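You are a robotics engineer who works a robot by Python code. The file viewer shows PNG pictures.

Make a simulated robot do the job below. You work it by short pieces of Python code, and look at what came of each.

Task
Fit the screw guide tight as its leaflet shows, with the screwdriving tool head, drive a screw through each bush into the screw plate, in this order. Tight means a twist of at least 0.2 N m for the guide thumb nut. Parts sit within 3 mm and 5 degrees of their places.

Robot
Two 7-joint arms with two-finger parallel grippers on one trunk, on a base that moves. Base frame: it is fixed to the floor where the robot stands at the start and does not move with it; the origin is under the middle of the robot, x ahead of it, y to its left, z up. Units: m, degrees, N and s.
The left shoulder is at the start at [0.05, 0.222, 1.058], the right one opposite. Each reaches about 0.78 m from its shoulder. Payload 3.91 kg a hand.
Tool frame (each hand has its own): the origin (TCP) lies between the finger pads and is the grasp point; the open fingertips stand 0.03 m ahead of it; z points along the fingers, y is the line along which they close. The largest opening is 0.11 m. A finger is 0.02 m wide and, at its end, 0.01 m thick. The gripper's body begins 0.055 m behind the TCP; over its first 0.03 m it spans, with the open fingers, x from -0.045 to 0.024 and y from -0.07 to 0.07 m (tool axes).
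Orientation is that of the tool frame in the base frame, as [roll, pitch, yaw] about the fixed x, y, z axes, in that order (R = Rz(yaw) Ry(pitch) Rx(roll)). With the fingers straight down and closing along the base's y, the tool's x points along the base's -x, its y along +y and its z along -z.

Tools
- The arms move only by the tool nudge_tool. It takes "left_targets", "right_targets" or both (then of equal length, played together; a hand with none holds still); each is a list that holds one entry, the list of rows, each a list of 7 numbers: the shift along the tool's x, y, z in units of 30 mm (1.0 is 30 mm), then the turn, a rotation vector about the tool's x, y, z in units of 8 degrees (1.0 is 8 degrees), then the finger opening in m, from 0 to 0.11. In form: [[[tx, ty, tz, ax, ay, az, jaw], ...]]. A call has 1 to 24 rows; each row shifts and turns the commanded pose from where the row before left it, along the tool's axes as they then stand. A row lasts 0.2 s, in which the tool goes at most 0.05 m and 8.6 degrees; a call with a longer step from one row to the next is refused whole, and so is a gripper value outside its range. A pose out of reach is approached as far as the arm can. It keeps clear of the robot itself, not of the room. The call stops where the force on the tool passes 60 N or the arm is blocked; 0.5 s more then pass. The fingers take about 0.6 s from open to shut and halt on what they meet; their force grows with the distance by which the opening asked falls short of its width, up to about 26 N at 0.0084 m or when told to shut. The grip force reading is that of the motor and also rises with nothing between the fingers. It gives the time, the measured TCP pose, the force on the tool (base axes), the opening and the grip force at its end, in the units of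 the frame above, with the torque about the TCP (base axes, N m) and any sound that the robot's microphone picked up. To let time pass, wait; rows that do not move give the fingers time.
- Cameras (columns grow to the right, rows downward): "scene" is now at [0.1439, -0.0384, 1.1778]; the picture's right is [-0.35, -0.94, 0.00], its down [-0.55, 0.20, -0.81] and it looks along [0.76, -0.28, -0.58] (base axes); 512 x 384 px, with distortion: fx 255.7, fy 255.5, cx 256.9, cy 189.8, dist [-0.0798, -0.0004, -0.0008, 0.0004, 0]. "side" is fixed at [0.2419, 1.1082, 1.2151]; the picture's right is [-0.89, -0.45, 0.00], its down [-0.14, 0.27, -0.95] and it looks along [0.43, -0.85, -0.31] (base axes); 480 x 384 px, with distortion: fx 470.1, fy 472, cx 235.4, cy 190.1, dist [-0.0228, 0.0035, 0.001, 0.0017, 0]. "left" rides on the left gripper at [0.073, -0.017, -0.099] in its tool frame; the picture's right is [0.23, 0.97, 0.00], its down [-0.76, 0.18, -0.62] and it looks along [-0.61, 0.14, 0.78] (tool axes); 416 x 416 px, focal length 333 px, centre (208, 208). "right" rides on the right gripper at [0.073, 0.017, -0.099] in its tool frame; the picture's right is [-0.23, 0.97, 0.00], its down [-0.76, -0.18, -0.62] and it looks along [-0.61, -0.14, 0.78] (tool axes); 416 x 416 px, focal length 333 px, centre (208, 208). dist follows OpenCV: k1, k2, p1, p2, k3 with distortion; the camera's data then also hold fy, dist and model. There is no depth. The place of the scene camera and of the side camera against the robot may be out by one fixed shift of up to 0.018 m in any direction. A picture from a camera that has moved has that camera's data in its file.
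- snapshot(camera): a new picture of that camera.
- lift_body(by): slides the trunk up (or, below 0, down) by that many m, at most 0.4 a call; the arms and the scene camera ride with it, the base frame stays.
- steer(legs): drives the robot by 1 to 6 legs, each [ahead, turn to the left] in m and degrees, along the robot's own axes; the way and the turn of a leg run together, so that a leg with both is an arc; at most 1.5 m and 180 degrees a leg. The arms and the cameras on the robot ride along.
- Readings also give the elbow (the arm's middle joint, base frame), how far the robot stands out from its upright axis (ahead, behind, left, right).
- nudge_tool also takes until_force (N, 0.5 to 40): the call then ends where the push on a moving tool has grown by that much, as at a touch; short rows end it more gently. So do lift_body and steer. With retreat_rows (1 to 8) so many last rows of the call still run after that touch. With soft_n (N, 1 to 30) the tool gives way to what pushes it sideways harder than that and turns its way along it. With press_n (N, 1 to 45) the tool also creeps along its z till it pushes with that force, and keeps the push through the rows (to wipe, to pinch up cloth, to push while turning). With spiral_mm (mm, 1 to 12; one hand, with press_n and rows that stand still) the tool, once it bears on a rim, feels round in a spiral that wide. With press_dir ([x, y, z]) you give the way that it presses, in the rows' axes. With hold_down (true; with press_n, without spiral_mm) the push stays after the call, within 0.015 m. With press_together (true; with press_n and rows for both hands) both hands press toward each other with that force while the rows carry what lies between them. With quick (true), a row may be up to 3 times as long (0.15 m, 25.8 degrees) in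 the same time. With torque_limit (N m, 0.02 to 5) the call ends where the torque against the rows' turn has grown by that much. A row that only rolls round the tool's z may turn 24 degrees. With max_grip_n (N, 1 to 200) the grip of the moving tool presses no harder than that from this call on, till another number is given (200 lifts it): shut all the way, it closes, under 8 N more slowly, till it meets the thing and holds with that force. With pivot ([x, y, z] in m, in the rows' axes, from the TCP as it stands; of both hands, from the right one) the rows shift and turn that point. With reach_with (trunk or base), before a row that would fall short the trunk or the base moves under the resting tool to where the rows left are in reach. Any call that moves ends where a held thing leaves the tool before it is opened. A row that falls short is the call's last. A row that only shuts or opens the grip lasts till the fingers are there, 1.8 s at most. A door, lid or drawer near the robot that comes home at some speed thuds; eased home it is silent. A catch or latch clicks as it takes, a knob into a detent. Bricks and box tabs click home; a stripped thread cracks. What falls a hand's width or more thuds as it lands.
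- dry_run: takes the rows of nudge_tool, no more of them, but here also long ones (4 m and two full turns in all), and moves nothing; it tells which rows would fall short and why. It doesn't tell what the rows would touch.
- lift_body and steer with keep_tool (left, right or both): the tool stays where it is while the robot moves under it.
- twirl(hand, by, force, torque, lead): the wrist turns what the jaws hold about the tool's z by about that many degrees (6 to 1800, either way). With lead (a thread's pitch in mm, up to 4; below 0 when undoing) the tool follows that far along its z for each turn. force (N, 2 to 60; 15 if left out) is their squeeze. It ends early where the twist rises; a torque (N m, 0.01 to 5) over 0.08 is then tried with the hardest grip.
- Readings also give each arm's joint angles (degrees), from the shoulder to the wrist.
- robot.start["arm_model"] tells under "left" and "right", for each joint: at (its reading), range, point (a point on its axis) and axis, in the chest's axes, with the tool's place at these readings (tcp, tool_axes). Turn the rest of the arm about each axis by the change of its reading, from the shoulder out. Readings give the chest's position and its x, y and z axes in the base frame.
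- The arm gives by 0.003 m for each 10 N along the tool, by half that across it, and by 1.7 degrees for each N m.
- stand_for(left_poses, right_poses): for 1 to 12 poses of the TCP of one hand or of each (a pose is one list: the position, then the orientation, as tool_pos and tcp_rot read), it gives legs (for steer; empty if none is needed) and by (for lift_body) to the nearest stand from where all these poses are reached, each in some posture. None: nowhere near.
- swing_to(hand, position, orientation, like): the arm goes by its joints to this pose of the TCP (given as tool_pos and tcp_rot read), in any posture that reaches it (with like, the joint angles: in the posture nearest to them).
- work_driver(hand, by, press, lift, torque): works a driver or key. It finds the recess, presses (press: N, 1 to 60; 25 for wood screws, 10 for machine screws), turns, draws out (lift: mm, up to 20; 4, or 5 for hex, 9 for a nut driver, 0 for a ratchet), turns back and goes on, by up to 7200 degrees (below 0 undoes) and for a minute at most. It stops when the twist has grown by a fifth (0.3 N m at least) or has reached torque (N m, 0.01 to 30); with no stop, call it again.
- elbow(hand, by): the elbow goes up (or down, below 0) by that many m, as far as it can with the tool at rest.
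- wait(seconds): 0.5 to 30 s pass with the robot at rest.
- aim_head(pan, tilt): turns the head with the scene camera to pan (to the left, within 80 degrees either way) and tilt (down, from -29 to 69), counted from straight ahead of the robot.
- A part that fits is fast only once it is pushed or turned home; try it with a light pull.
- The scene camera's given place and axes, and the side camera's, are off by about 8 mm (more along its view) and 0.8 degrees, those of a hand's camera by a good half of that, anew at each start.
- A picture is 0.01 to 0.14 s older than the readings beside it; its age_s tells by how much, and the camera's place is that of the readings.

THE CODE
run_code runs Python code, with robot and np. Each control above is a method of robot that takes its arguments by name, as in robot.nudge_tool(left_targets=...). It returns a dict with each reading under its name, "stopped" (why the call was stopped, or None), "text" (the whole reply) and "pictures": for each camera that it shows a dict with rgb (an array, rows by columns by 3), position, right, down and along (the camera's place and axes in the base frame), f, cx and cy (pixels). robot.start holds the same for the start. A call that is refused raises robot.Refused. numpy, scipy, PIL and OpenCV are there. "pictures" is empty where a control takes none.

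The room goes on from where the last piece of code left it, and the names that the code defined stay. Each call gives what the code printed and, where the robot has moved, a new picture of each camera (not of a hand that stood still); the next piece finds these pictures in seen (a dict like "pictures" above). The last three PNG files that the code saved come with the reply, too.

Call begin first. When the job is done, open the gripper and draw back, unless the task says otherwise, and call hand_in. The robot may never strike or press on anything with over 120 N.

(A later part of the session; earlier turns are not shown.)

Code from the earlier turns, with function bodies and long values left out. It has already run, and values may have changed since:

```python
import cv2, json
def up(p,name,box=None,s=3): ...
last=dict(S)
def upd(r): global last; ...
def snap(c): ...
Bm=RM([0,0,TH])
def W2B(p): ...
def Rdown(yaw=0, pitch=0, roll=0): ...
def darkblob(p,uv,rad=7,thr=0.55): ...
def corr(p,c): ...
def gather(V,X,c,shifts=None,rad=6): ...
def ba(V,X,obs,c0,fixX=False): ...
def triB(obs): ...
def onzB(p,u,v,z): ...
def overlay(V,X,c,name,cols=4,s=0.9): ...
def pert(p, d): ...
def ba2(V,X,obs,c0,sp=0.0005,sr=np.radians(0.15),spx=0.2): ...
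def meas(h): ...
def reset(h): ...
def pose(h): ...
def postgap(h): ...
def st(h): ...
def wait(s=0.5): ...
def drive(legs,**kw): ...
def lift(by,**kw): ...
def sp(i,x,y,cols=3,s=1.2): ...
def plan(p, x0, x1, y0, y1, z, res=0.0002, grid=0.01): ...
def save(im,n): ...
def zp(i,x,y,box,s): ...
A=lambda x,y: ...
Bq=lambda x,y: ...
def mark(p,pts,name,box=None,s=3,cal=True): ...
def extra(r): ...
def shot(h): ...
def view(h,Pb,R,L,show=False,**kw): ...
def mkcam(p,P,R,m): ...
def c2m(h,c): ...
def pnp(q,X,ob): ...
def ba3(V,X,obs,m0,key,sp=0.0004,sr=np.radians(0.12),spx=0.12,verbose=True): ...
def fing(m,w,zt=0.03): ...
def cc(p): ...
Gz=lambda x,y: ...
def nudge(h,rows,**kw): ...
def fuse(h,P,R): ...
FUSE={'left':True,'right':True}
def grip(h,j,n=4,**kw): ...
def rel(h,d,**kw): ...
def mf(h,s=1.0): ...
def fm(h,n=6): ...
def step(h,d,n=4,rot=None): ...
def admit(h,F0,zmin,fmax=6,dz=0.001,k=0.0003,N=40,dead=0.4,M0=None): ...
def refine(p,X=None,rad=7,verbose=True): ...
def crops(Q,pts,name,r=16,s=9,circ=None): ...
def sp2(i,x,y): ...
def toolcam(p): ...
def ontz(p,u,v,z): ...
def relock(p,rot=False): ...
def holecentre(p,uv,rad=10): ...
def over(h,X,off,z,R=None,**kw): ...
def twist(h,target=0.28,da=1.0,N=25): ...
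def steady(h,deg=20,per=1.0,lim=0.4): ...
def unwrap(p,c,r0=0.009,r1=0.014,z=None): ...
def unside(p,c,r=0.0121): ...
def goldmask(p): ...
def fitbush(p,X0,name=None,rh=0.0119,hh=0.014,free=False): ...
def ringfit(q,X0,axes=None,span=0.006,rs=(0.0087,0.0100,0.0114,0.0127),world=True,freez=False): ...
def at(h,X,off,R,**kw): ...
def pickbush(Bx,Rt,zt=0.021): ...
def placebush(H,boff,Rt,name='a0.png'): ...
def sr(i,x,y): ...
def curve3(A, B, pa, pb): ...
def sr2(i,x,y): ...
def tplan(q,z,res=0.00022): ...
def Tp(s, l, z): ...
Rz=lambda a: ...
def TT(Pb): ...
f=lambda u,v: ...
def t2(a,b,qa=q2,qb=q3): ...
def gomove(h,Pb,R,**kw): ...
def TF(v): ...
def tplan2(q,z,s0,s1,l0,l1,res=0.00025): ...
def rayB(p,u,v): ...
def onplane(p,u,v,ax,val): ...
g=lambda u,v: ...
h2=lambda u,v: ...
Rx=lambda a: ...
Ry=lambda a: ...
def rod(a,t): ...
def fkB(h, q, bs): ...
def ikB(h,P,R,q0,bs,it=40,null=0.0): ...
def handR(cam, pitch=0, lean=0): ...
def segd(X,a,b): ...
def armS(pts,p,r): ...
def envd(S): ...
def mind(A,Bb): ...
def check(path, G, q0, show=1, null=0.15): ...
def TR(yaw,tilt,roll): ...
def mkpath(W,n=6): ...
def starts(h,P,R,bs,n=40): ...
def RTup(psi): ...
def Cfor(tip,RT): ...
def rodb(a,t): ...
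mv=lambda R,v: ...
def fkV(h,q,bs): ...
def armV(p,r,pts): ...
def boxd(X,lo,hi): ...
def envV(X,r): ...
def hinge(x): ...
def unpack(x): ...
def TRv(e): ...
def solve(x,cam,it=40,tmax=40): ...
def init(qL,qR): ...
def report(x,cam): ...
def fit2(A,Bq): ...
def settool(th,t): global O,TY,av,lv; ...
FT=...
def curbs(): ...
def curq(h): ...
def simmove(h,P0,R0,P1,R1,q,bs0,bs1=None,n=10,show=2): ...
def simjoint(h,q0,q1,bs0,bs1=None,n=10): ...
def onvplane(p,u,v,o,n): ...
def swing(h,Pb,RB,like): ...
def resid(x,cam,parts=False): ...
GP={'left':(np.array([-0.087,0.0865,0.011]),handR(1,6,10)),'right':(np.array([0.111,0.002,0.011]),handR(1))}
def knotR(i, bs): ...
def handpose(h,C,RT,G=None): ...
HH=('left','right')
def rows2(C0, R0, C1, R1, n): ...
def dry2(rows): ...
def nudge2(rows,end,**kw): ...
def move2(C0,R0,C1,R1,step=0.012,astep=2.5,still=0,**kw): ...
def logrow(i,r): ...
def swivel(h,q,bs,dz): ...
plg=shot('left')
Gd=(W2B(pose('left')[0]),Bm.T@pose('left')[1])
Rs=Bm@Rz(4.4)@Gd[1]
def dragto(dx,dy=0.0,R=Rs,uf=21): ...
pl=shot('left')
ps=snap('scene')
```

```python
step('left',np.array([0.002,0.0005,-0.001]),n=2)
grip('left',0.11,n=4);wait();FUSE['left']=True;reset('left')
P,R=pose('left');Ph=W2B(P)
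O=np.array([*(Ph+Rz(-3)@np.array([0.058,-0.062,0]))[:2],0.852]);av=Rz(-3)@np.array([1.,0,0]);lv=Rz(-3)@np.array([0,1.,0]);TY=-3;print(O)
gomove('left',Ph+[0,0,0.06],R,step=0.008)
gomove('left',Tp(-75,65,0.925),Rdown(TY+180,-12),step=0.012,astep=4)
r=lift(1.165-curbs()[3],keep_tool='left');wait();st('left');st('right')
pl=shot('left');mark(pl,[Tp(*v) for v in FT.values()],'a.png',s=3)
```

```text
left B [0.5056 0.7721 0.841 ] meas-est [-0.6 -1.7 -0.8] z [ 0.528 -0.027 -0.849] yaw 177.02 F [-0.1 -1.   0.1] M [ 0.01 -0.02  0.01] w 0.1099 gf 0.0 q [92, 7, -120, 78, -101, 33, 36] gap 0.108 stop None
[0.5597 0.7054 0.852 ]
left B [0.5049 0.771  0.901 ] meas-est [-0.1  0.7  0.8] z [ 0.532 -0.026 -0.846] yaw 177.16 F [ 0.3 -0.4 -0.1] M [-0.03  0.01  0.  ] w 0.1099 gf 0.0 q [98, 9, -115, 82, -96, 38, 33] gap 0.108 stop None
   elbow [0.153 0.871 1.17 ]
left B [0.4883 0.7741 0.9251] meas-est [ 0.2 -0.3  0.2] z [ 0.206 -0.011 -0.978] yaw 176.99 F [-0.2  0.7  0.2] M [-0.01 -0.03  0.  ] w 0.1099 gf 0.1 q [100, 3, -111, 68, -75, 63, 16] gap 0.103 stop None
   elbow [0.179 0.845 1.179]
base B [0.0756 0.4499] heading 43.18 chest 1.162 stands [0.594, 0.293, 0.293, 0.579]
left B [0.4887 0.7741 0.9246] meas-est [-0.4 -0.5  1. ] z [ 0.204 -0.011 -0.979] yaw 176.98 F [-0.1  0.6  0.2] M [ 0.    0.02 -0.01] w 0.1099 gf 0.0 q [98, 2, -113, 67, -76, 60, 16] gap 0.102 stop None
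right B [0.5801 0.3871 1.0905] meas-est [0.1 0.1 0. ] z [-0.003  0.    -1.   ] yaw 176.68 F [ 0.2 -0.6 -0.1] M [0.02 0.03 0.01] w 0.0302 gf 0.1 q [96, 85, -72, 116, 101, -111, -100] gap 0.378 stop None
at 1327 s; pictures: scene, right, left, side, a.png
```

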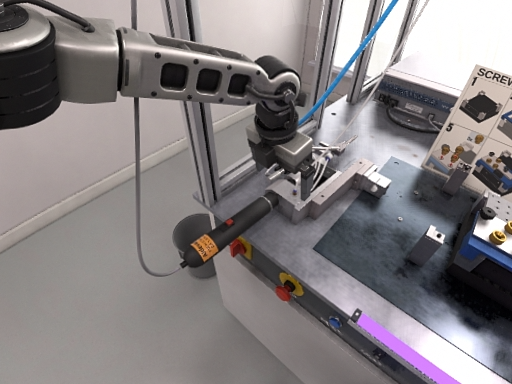

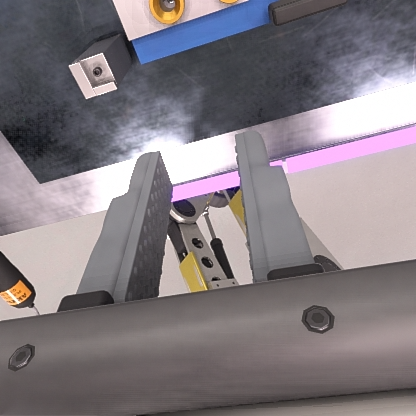

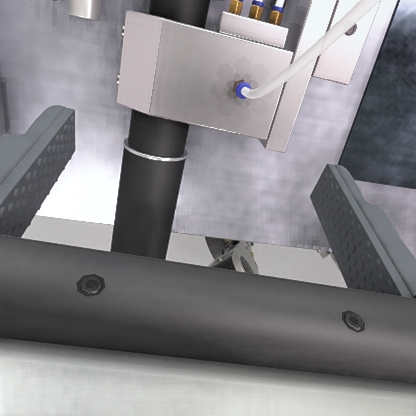

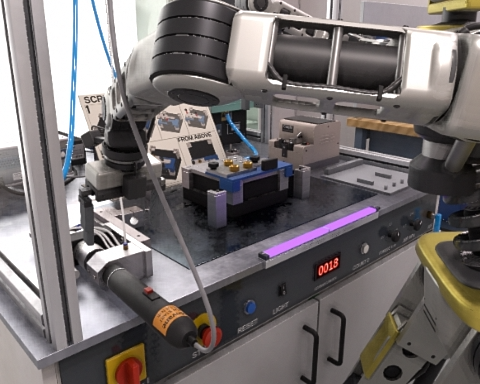

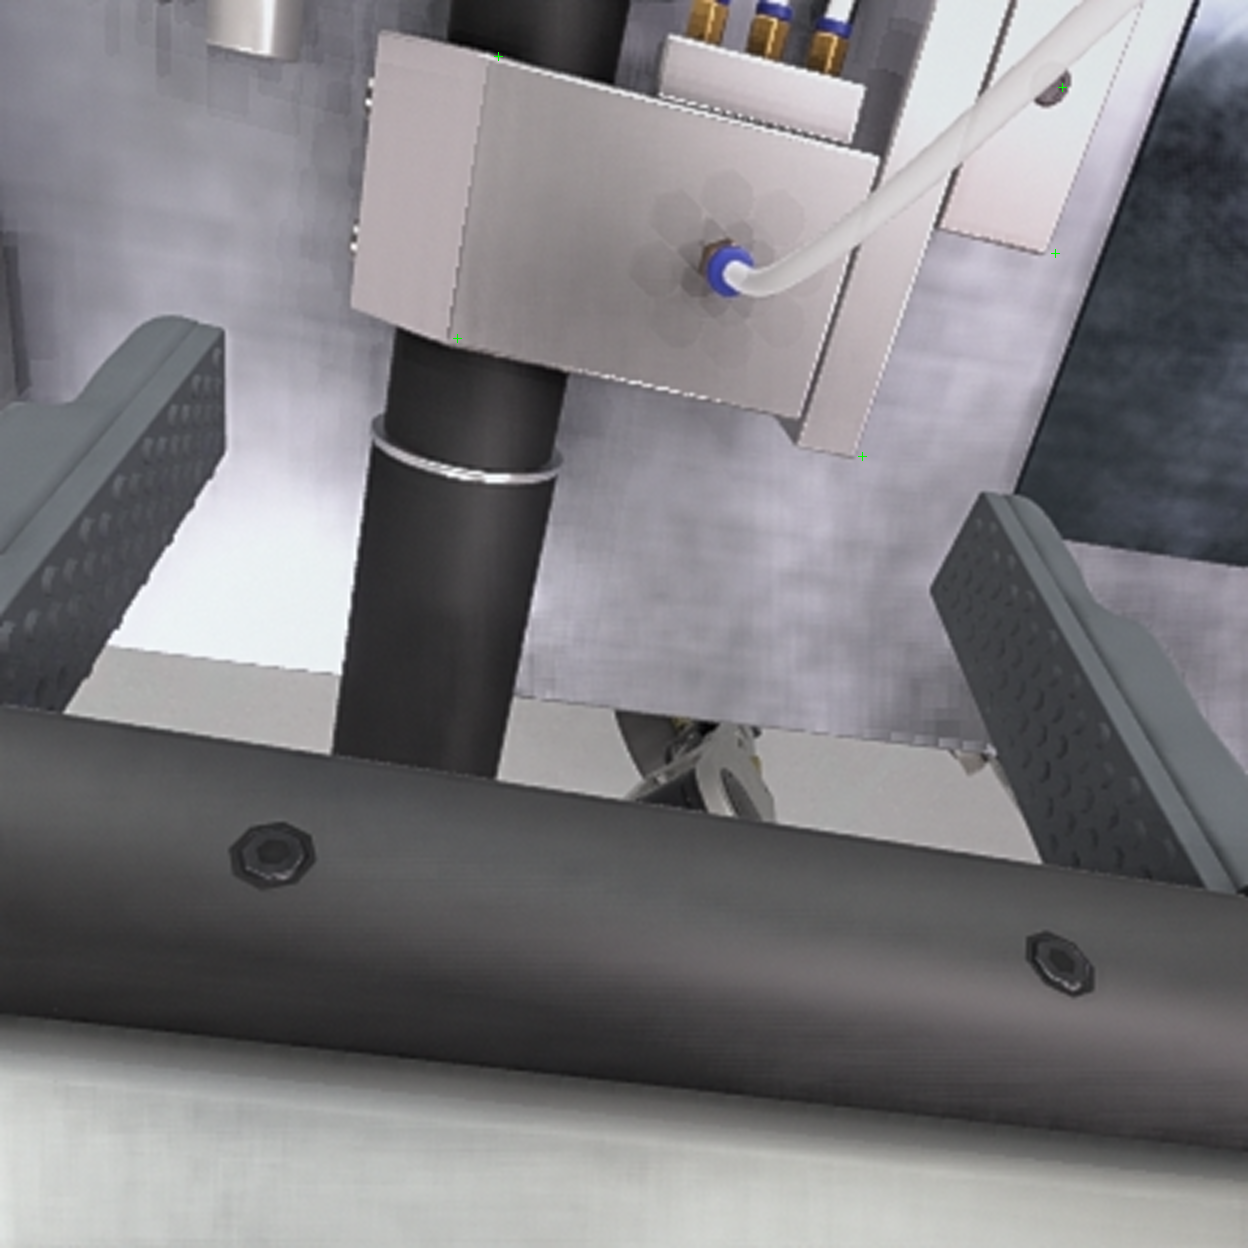

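```python
settool(0,(0.0,1.3))
def RTn(): return np.c_[av,lv,[0,0,1]]
RR=Bm@RTn()@GP['right'][1]
bs=curbs();P,R=pose('right')
q=simmove('right',W2B(P),Bm.T@R,np.array([0.70,0.52,1.0]),Bm.T@RR,curq('right'),bs,n=6,show=3)
q=simmove('right',np.array([0.70,0.52,1.0]),Bm.T@RR,Tp(125,-60,0.92),Bm.T@RR,q,bs,n=6,show=3)
q=simmove('right',Tp(125,-60,0.92),Bm.T@RR,Tp(111,2,0.92),Bm.T@RR,q,bs,n=6,show=3)
q=simmove('right',Tp(111,2,0.92),Bm.T@RR,Tp(111,2,0.838),Bm.T@RR,q,bs,n=6,show=3)
gomove('right',[0.70,0.52,1.0],RR,step=0.02,j=0.06)
r=gomove('right',Tp(125,-60,0.93),RR,step=0.012,until_force=4)
wait();pr=shot('right');save(cv2.resize(pr['rgb'],None,fx=2.5,fy=2.5,interpolation=cv2.INTER_CUBIC),'a.png')
ps=snap('scene');up(ps,'b.png',(200,40,460,280),4)
```

```text
O [0.5597 0.7067 0.852 ] yaw -3.0000000000000004
   [  91   72  -78  100   93 -103 -105] 0.000 elb [0.53 0.19 1.17] env 0.159 cab 0.337
   [  88   57  -81   78   87  -97 -113] 0.000 elb [0.56 0.27 1.16] env 0.116 cab 0.332
   [  84   47  -83   71   85  -92 -110] 0.000 elb [0.56 0.32 1.14] env 0.104 cab 0.291
   [  81   35  -84   60   83  -87 -109] 0.000 elb [0.55 0.38 1.13] env 0.118 cab 0.256
   [  82   29  -84   53   83  -87 -110] 0.000 elb [0.54 0.42 1.13] env 0.138 cab 0.241
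   [  83   21  -84   43   83  -87 -112] 0.000 elb [0.53 0.45 1.13] env 0.113 cab 0.229
   [  79   19  -85   39   82  -83 -114] 0.000 elb [0.52 0.46 1.11] env 0.113 cab 0.226
   [  75   16  -85   33   82  -78 -117] 0.000 elb [0.51 0.47 1.09] env 0.076 cab 0.222
right B [0.6993 0.5199 0.9995] meas-est [-0.7 -0.1 -0.5] z [-0.002  0.    -1.   ] yaw 176.84 F [-1.1  0.2 -0.1] M [ 0.02  0.02 -0.02] w 0.0601 gf 0.0 q [85, 56, -77, 78, 86, -97, -112] gap 0.525 stop None
   elbow [0.557 0.272 1.15 ]
right B [0.6817 0.6403 0.9298] meas-est [ 0.6  0.  -0.3] z [-0.001 -0.001 -1.   ] yaw 177.06 F [0.2 1.1 0.7] M [-0.03  0.01  0.01] w 0.0601 gf 0.0 q [80, 34, -79, 59, 80, -90, -109] gap 0.577 stop None
   elbow [0.553 0.381 1.122]
at 1337 s; pictures: scene, right, side, a.png, b.png
```

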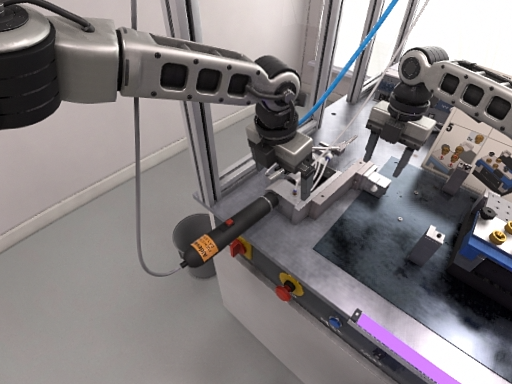

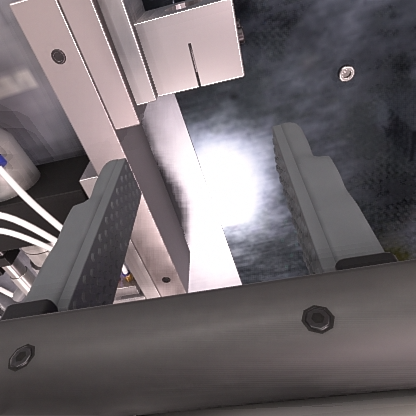

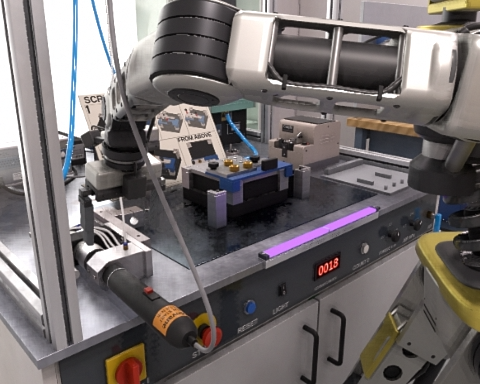

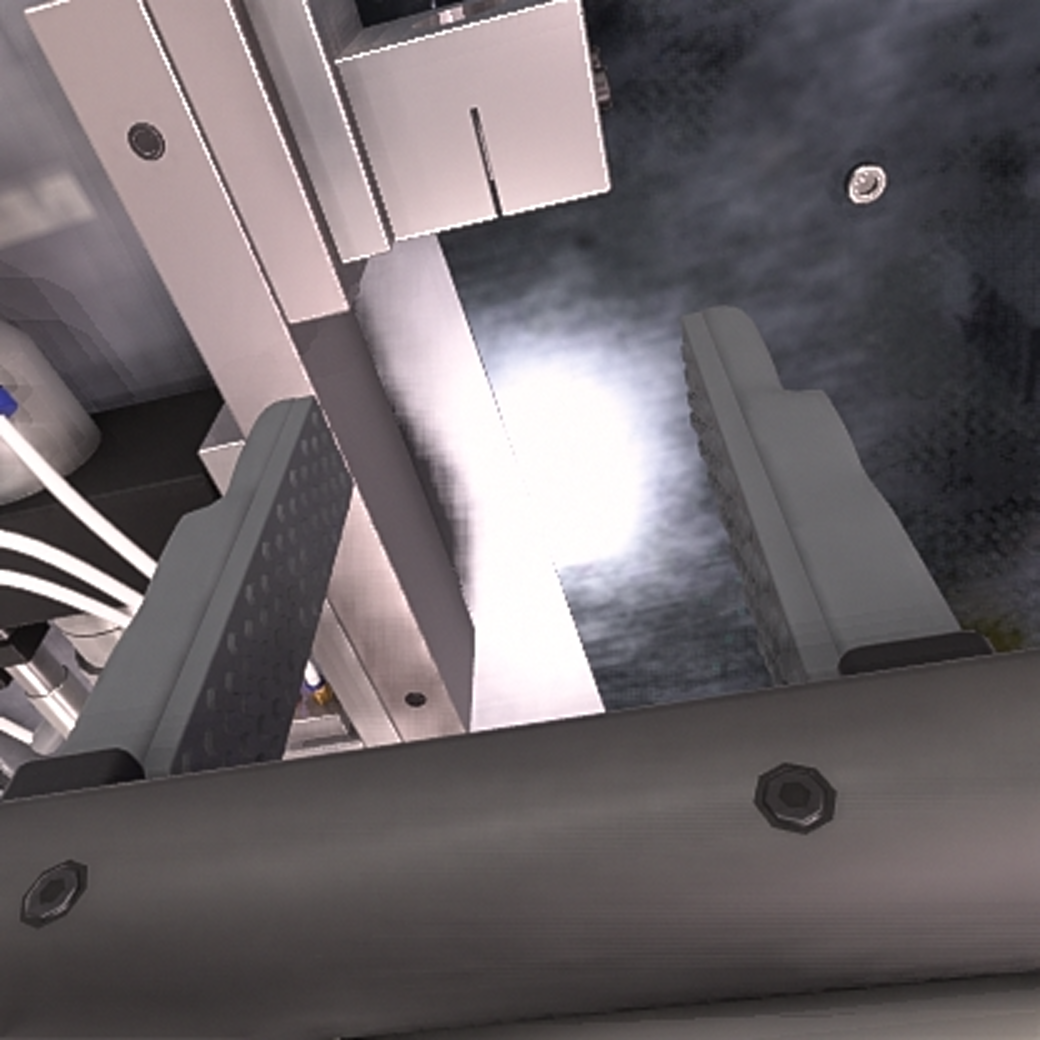

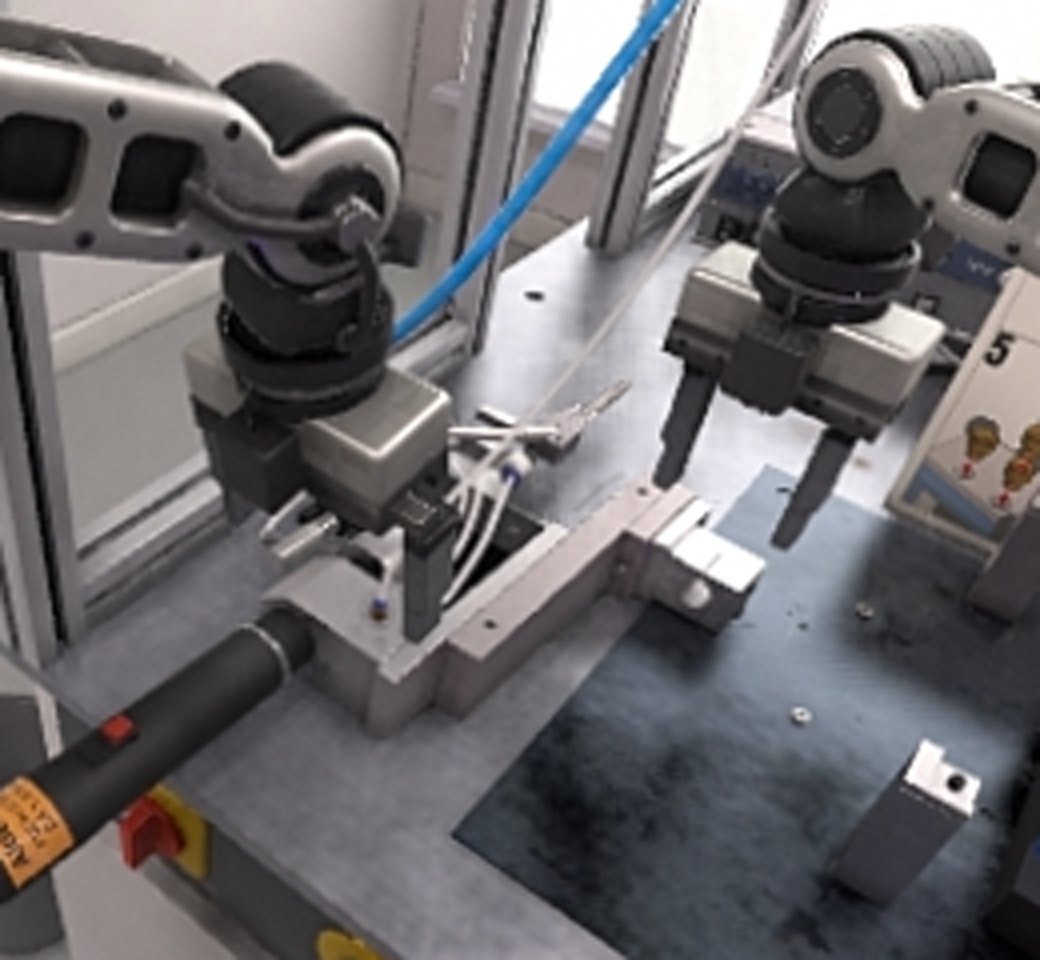

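```python
RL=Bm@RTn()@GP['left'][1]
zL=(Bm.T@RL)[:,2]
gomove('left',Tp(-90,86.5,0.827)-zL*0.075,RL,step=0.012,astep=4,j=0.05)
r=gomove('right',Tp(118,2,0.905),RR,step=0.008,until_force=4)
wait();pr=shot('right');st('right')
save(tplan2(cc(pr),0.852,50,220,-70,90,res=0.00016),'a.png')
ps=snap('scene');up(ps,'b.png',(200,40,460,280),4)
```

```text
left B [0.466  0.7855 0.9016] meas-est [0.2 0.2 1.1] z [ 0.11   0.166 -0.98 ] yaw 176.97 F [-0.3  0.7 -0.7] M [ 0.01  0.05 -0.02] w 0.0501 gf 0.0 q [99, 0, -120, 70, -81, 63, 22] gap 0.119 stop None
   elbow [0.192 0.831 1.203]
right B [0.6779 0.7025 0.9049] meas-est [ 0.6 -0.2 -0.3] z [ 0.     0.001 -1.   ] yaw 177.05 F [0.4 0.5 0.5] M [ 0.02 -0.02 -0.01] w 0.0601 gf 0.0 q [79, 19, -79, 38, 78, -86, -115] gap 0.578 stop None
   elbow [0.526 0.458 1.111]
right B [0.6779 0.7025 0.9049] meas-est [ 0.4 -0.3 -0.3] z [ 0.     0.001 -1.   ] yaw 177.05 F [ 0.2 -0.3  0.4] M [-0.01 -0.04 -0.01] w 0.0601 gf 0.0 q [79, 19, -79, 39, 78, -86, -114] gap 0.578 stop None
at 1342 s; pictures: scene, right, left, side, a.png, b.png
```

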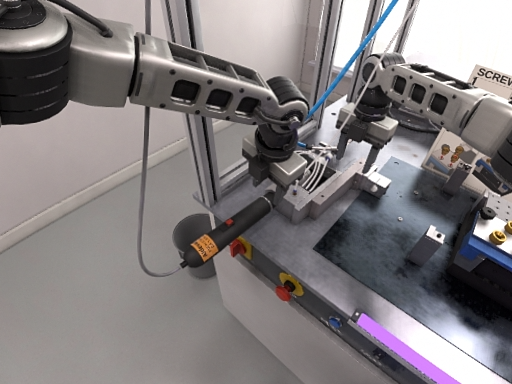

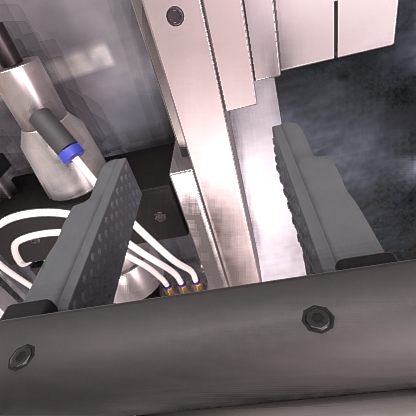

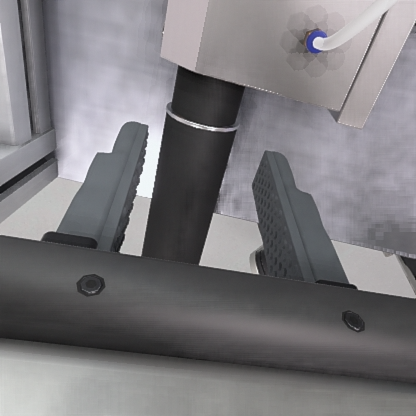

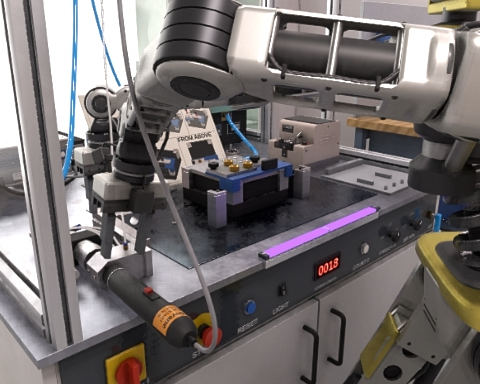

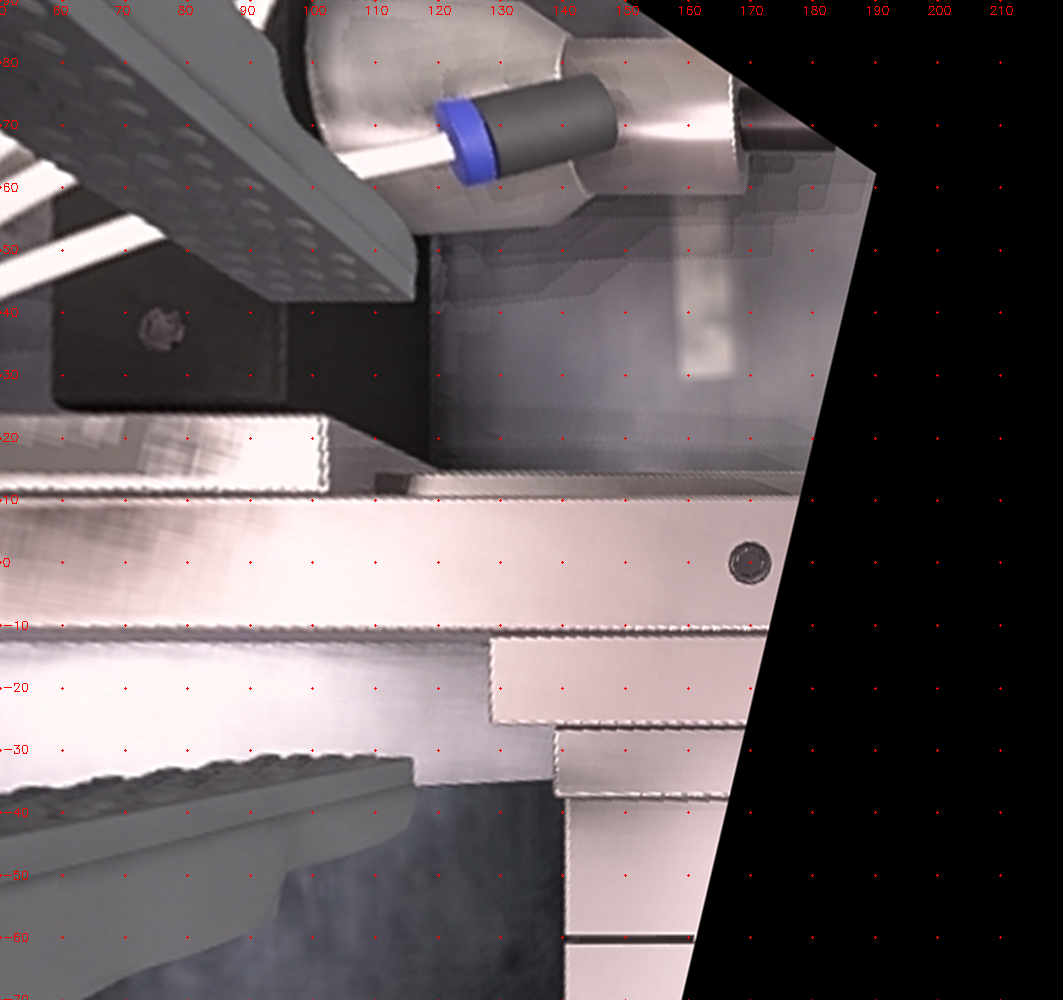

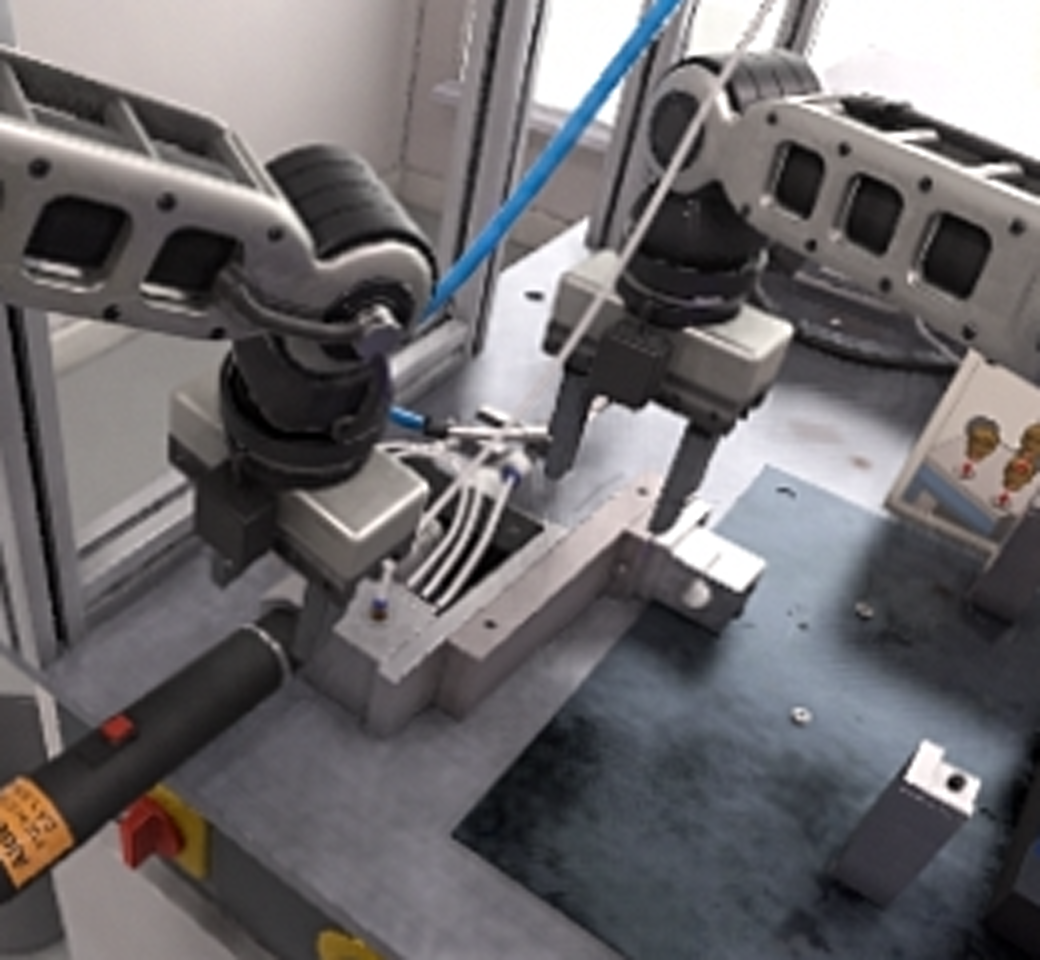

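```python
gomove('right',Tp(114,3,0.895),RR,step=0.008,j=0.040)
wait()
r=gomove('right',Tp(114,3,0.837),RR,step=0.003,until_force=4)
F,M=fm('right',3);print(TF(F),TF(M))
pr=shot('right');save(cv2.resize(pr['rgb'],None,fx=2.2,fy=2.2,interpolation=cv2.INTER_CUBIC),'a.png')
```

```text
right B [0.6735 0.7036 0.8947] meas-est [-0.9 -0.5 -1.4] z [ 0.     0.001 -1.   ] yaw 177.04 F [ 0.5 -0.1 -0.6] M [ 0.03  0.02 -0.01] w 0.0401 gf 0.1 q [78, 19, -79, 39, 78, -85, -114] gap 0.578 stop None
   elbow [0.525 0.456 1.11 ]
right B [0.6735 0.7037 0.8371] meas-est [-1.  -0.2  0.3] z [ 0.001  0.001 -1.   ] yaw 177.03 F [-0.   0.3 -0.2] M [ 0.   -0.01 -0.02] w 0.0401 gf 0.1 q [73, 14, -81, 29, 78, -78, -118] gap 0.576 stop None
   elbow [0.507 0.472 1.091]
[-0.2659  0.2965 -0.05  ] [ 0.0074 -0.0076  0.007 ]
at 1350 s; pictures: scene, right, side, a.png
```

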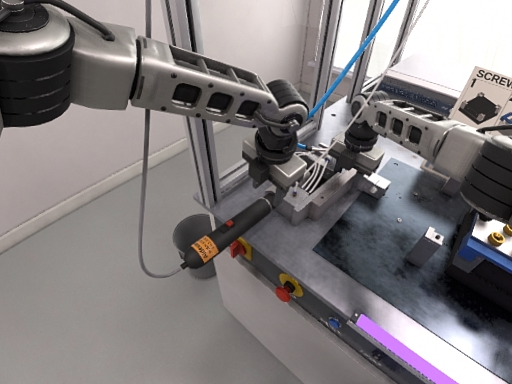

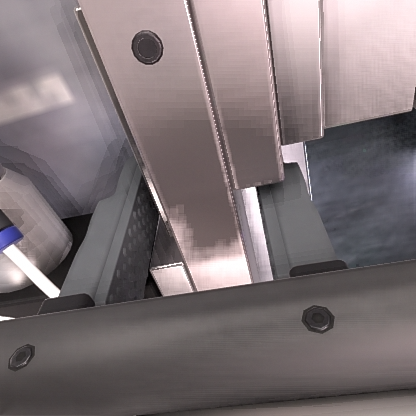

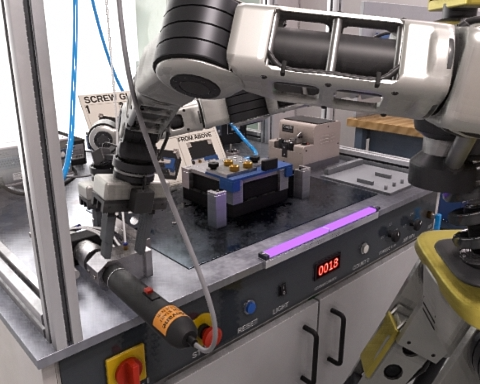

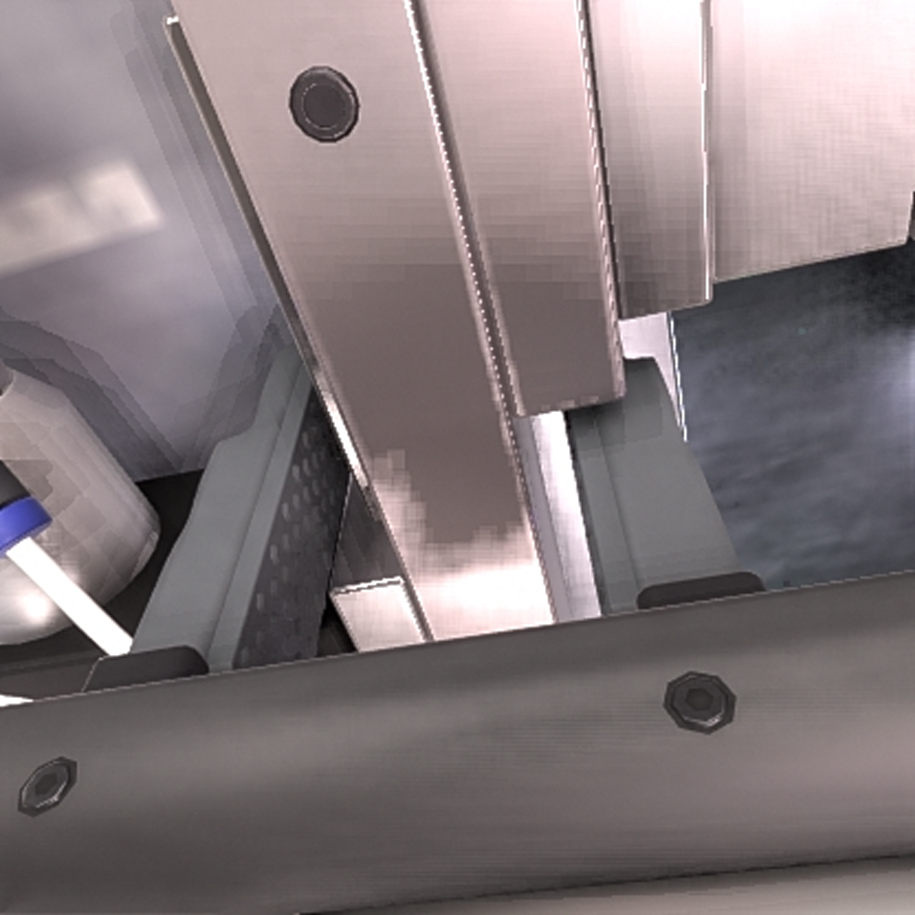

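```python
grip('right',0.0,n=5,max_grip_n=200)
F,M=fm('right',2);print(TF(F),TF(M))
pl=shot('left');mark(pl,[Tp(*v) for v in FT.values()]+[Tp(s,l,0.827) for s in (-80,-110,-140) for l in (67,106)],'a.png',s=2.5)
pr=shot('right');save(cv2.resize(pr['rgb'],None,fx=2.2,fy=2.2,interpolation=cv2.INTER_CUBIC),'b.png')
```

```text
right B [0.6735 0.7037 0.8371] meas-est [-0.4 -0.6 -2.2] z [ 0.001  0.001 -1.   ] yaw 177.03 F [ 3.5  3.9 -0.7] M [-0.1   0.05 -0.02] w 0.029 gf 25.9 q [73, 14, -81, 29, 77, -78, -118] gap 0.576 stop None
[ 3.1045  4.008  -0.1   ] [-0.0748  0.0331 -0.005 ]
at 1352 s; pictures: scene, right, side, a.png, b.png
```

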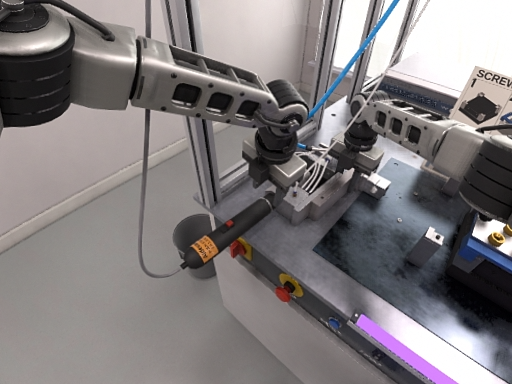

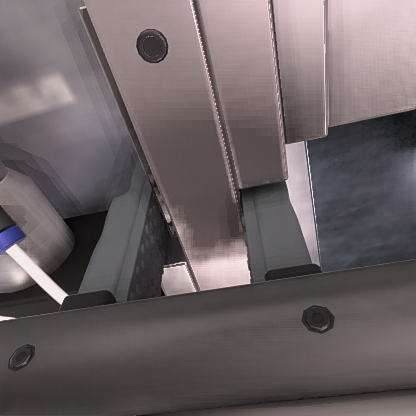

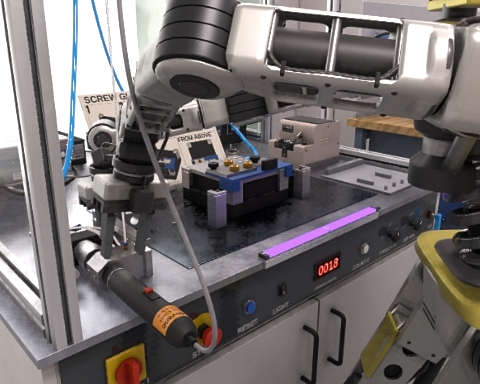

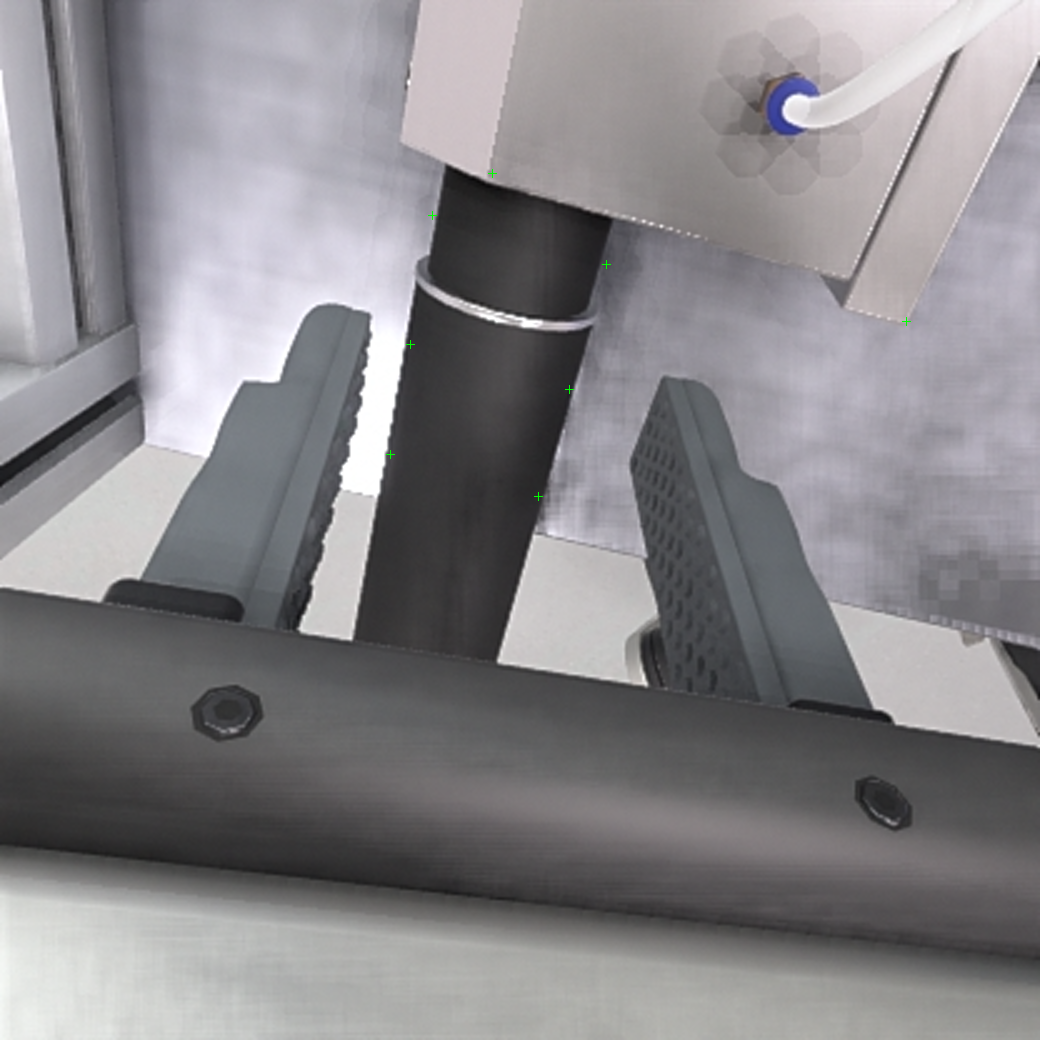

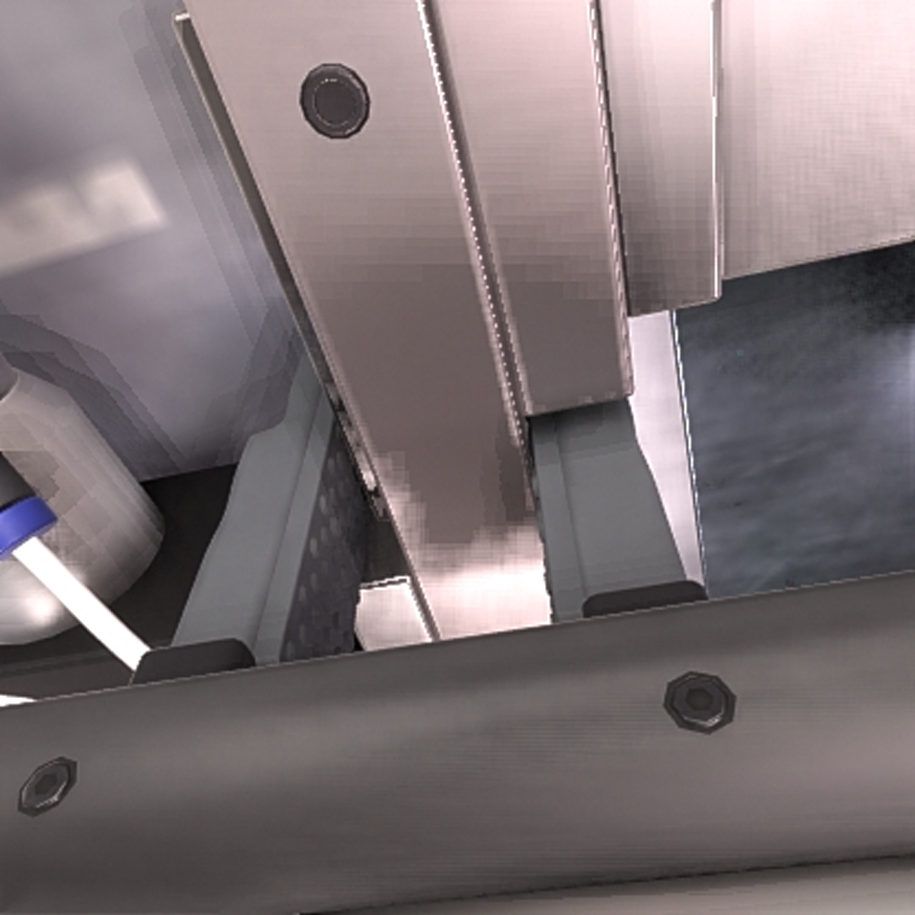

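```python
step('right',lv*0.001+av*0.0005,n=2)
Pn=Tp(-83,86.5,0.827)
gomove('left',Pn-zL*0.06,RL,step=0.008,j=0.047)
r=gomove('left',Pn-zL*0.013,RL,step=0.003,until_force=4)
if not r['stopped']:
    grip('left',0.0,n=5,max_grip_n=200)
def fm2(n=3):
    o={h:([],[]) for h in HH}
    for i in range(n):
        r=wait(0.5)
        for h in HH:o[h][0].append(r[h+'_mean force']);o[h][1].append(r[h+'_moment'])
    return {h:(W2B(np.mean(o[h][0],0)),W2B(np.mean(o[h][1],0))) for h in HH}
f=fm2();print({h:(TF(f[h][0]).round(1),TF(f[h][1]).round(2)) for h in HH})
plG=shot('left');prG=shot('right')
save(np.hstack([cv2.resize(p['rgb'],None,fx=1.8,fy=1.8) for p in (plG,prG)]),'a.png')
```

```text
left B [0.4748 0.7874 0.8854] meas-est [ 0.5 -0.1 -0.7] z [ 0.114  0.169 -0.979] yaw 176.99 F [1.2 0.1 0. ] M [ 0.   -0.01 -0.02] w 0.0472 gf 0.0 q [96, -2, -121, 66, -82, 62, 21] gap 0.12 stop None
   elbow [0.2   0.824 1.19 ]
left B [0.4798 0.7951 0.8399] meas-est [-0.2 -0.5  0.7] z [ 0.114  0.168 -0.979] yaw 176.99 F [-0.2  0.2  0.2] M [0.03 0.   0.04] w 0.0472 gf 0.0 q [90, -4, -123, 59, -84, 59, 19] gap 0.117 stop None
   elbow [0.207 0.815 1.156]
left B [0.4798 0.7951 0.8399] meas-est [-1.1 -1.3  0.5] z [ 0.114  0.168 -0.979] yaw 176.99 F [-2.6  1.5  0.2] M [0.07 0.02 0.07] w 0.0374 gf 26.3 q [89, -4, -122, 58, -84, 59, 18] gap 0.116 stop None
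{'left': (array([-2.3,  0.9,  0.5]), array([ 0.08, -0.04,  0.04])), 'right': (array([1.4, 0.8, 0. ]), array([-0.05,  0.02, -0.01]))}
at 1360 s; pictures: scene, left, side, a.png
```

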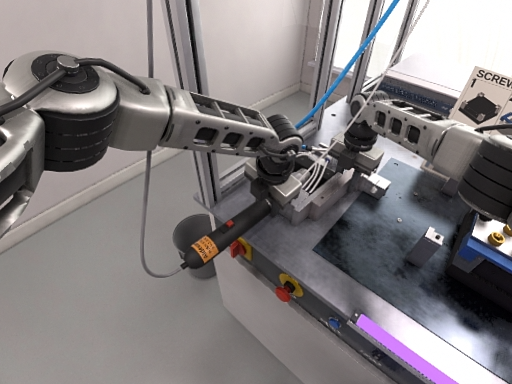

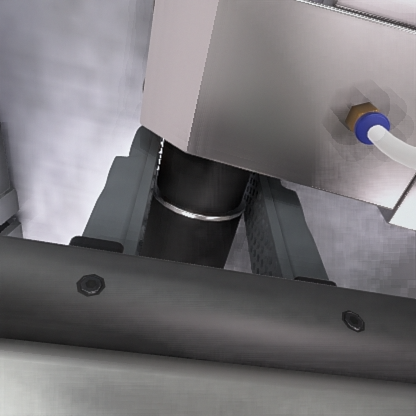

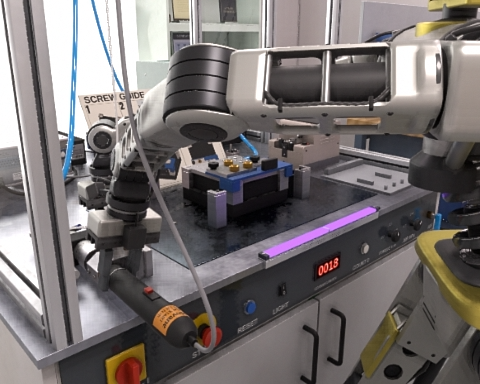

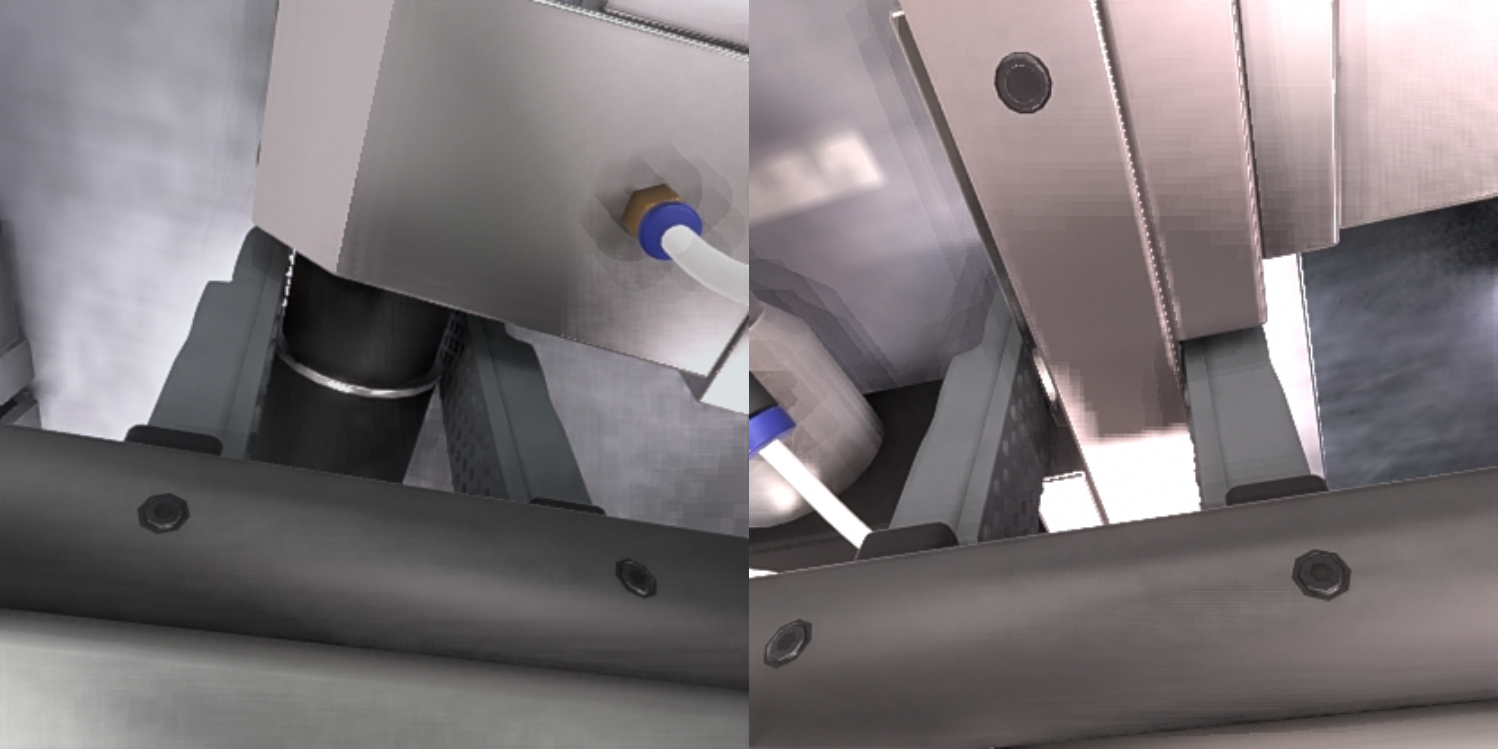

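```python
FUSE['left']=FUSE['right']=False
REF={'left':plG,'right':prG}
def overlay(name='a.png',s=1.8):
    ims=[];cur={}
    for h in HH:
        p=shot(h);cur[h]=p
        ref=cv2.resize(REF[h]['rgb'],None,fx=s,fy=s,interpolation=cv2.INTER_CUBIC);im=cv2.resize(p['rgb'],None,fx=s,fy=s,interpolation=cv2.INTER_CUBIC).copy()
        e=cv2.Canny(cv2.GaussianBlur(cv2.cvtColor(ref,cv2.COLOR_RGB2GRAY),(0,0),2.0),25,50)>0
        yy,xx=np.indices(e.shape);e&=((xx+yy)//3%2==0);im[e]=(0,255,0);ims.append(im[:int(310*s)])
    save(np.hstack(ims),name);return cur
Cc=Tp(15,48,0.827);Rc=RTn()   # commanded body frame
HG={h:(Rc.T@(W2B(pose(h)[0])-Cc),Rc.T@(Bm.T@pose(h)[1])) for h in HH}
def getFM(r):
    return {h:(W2B(r.get(h+'_mean force',r[h+'_force'])),W2B(r[h+'_moment'])) for h in HH}
def show2(r,tag=''):
    f=getFM(r);tot=f['left'][0]+f['right'][0]
    print(tag,'t%.0f'%r['t'],*['%s F%s M%s e%s w%.1f |'%(h[0],(Rc.T@f[h][0]).round(1),(Rc.T@f[h][1]).round(2),(Rc.T@W2B(meas(h)[0]-pose(h)[0])*1000).round(1),r[h+'_grip_width']*1000) for h in HH],'sum',tot.round(1),r['stopped'])
    return f
def go2(C1,R1=None,tag='',still=3,**kw):
    global Cc,Rc
    R1=Rc if R1 is None else R1
    r=move2(Cc,Rc,np.array(C1,float),R1,still=still,**kw);Cc,Rc=np.array(C1,float),R1
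    f=show2(r,tag)
    if r['stopped']: raise Exception(r['stopped'])
    return f
for i in range(6):
    f=go2(Cc+[0,0,0.0025],tag=i)
    if max(np.linalg.norm(f[h][0]) for h in HH)>23.5: break
cur=overlay()
```

```text
0 t1361 l F[-2.5  0.7 -2.6] M[ 0.13 -0.06  0.09] e[-1.  -1.4 -2. ] w37.4 | r F[ 0.6  1.  -5.4] M[-0.01 -0.06  0.  ] e[-0.9 -1.7 -4.6] w29.0 | sum [-1.8  1.8 -8. ] None
1 t1362 l F[ -1.8   0.8 -10.2] M[ 0.13 -0.08  0.23] e[ 0.8 -0.7 -3.6] w37.8 | r F[ -1.3  -0.8 -10.3] M[ 0.31 -0.16  0.03] e[ 1.  -0.9 -7. ] w29.2 | sum [ -3.1   0.1 -20.6] None
2 t1363 l F[ -1.4   0.8 -14.7] M[-0.06 -0.01 -0.05] e[ 0.6  1.4 -5.7] w37.8 | r F[  1.3  -0.6 -15.5] M[-0.04  0.09 -0.12] e[ 1.1 -0.8 -9. ] w28.6 | sum [ -0.1   0.2 -30.3] None
3 t1365 l F[ -1.6  -0.4 -15.5] M[-0.23 -0.02 -0.18] e[ 0.4  1.3 -5.5] w37.8 | r F[  2.1   0.7 -18.2] M[-0.21  0.16 -0.15] e[-0.7 -0.4 -8.4] w28.6 | sum [  0.5   0.2 -33.6] None
4 t1366 l F[ -2.   -0.  -15.8] M[-0.22 -0.09 -0.18] e[ 0.3  1.1 -5.3] w37.5 | r F[  2.   -0.  -18.2] M[-0.24  0.19 -0.14] e[ 0.9 -1.3 -8.4] w28.6 | sum [ -0.1  -0.  -34. ] None
5 t1366 l F[ -2.    0.4 -16.8] M[-0.11 -0.07 -0.1 ] e[ 0.2  0.5 -3.3] w37.7 | r F[  2.2  -0.2 -17.1] M[-0.2   0.29 -0.03] e[-0.3 -0.8 -8.4] w28.5 | sum [  0.2   0.3 -34. ] None
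at 1367 s; pictures: scene, right, left, side, a.png
```

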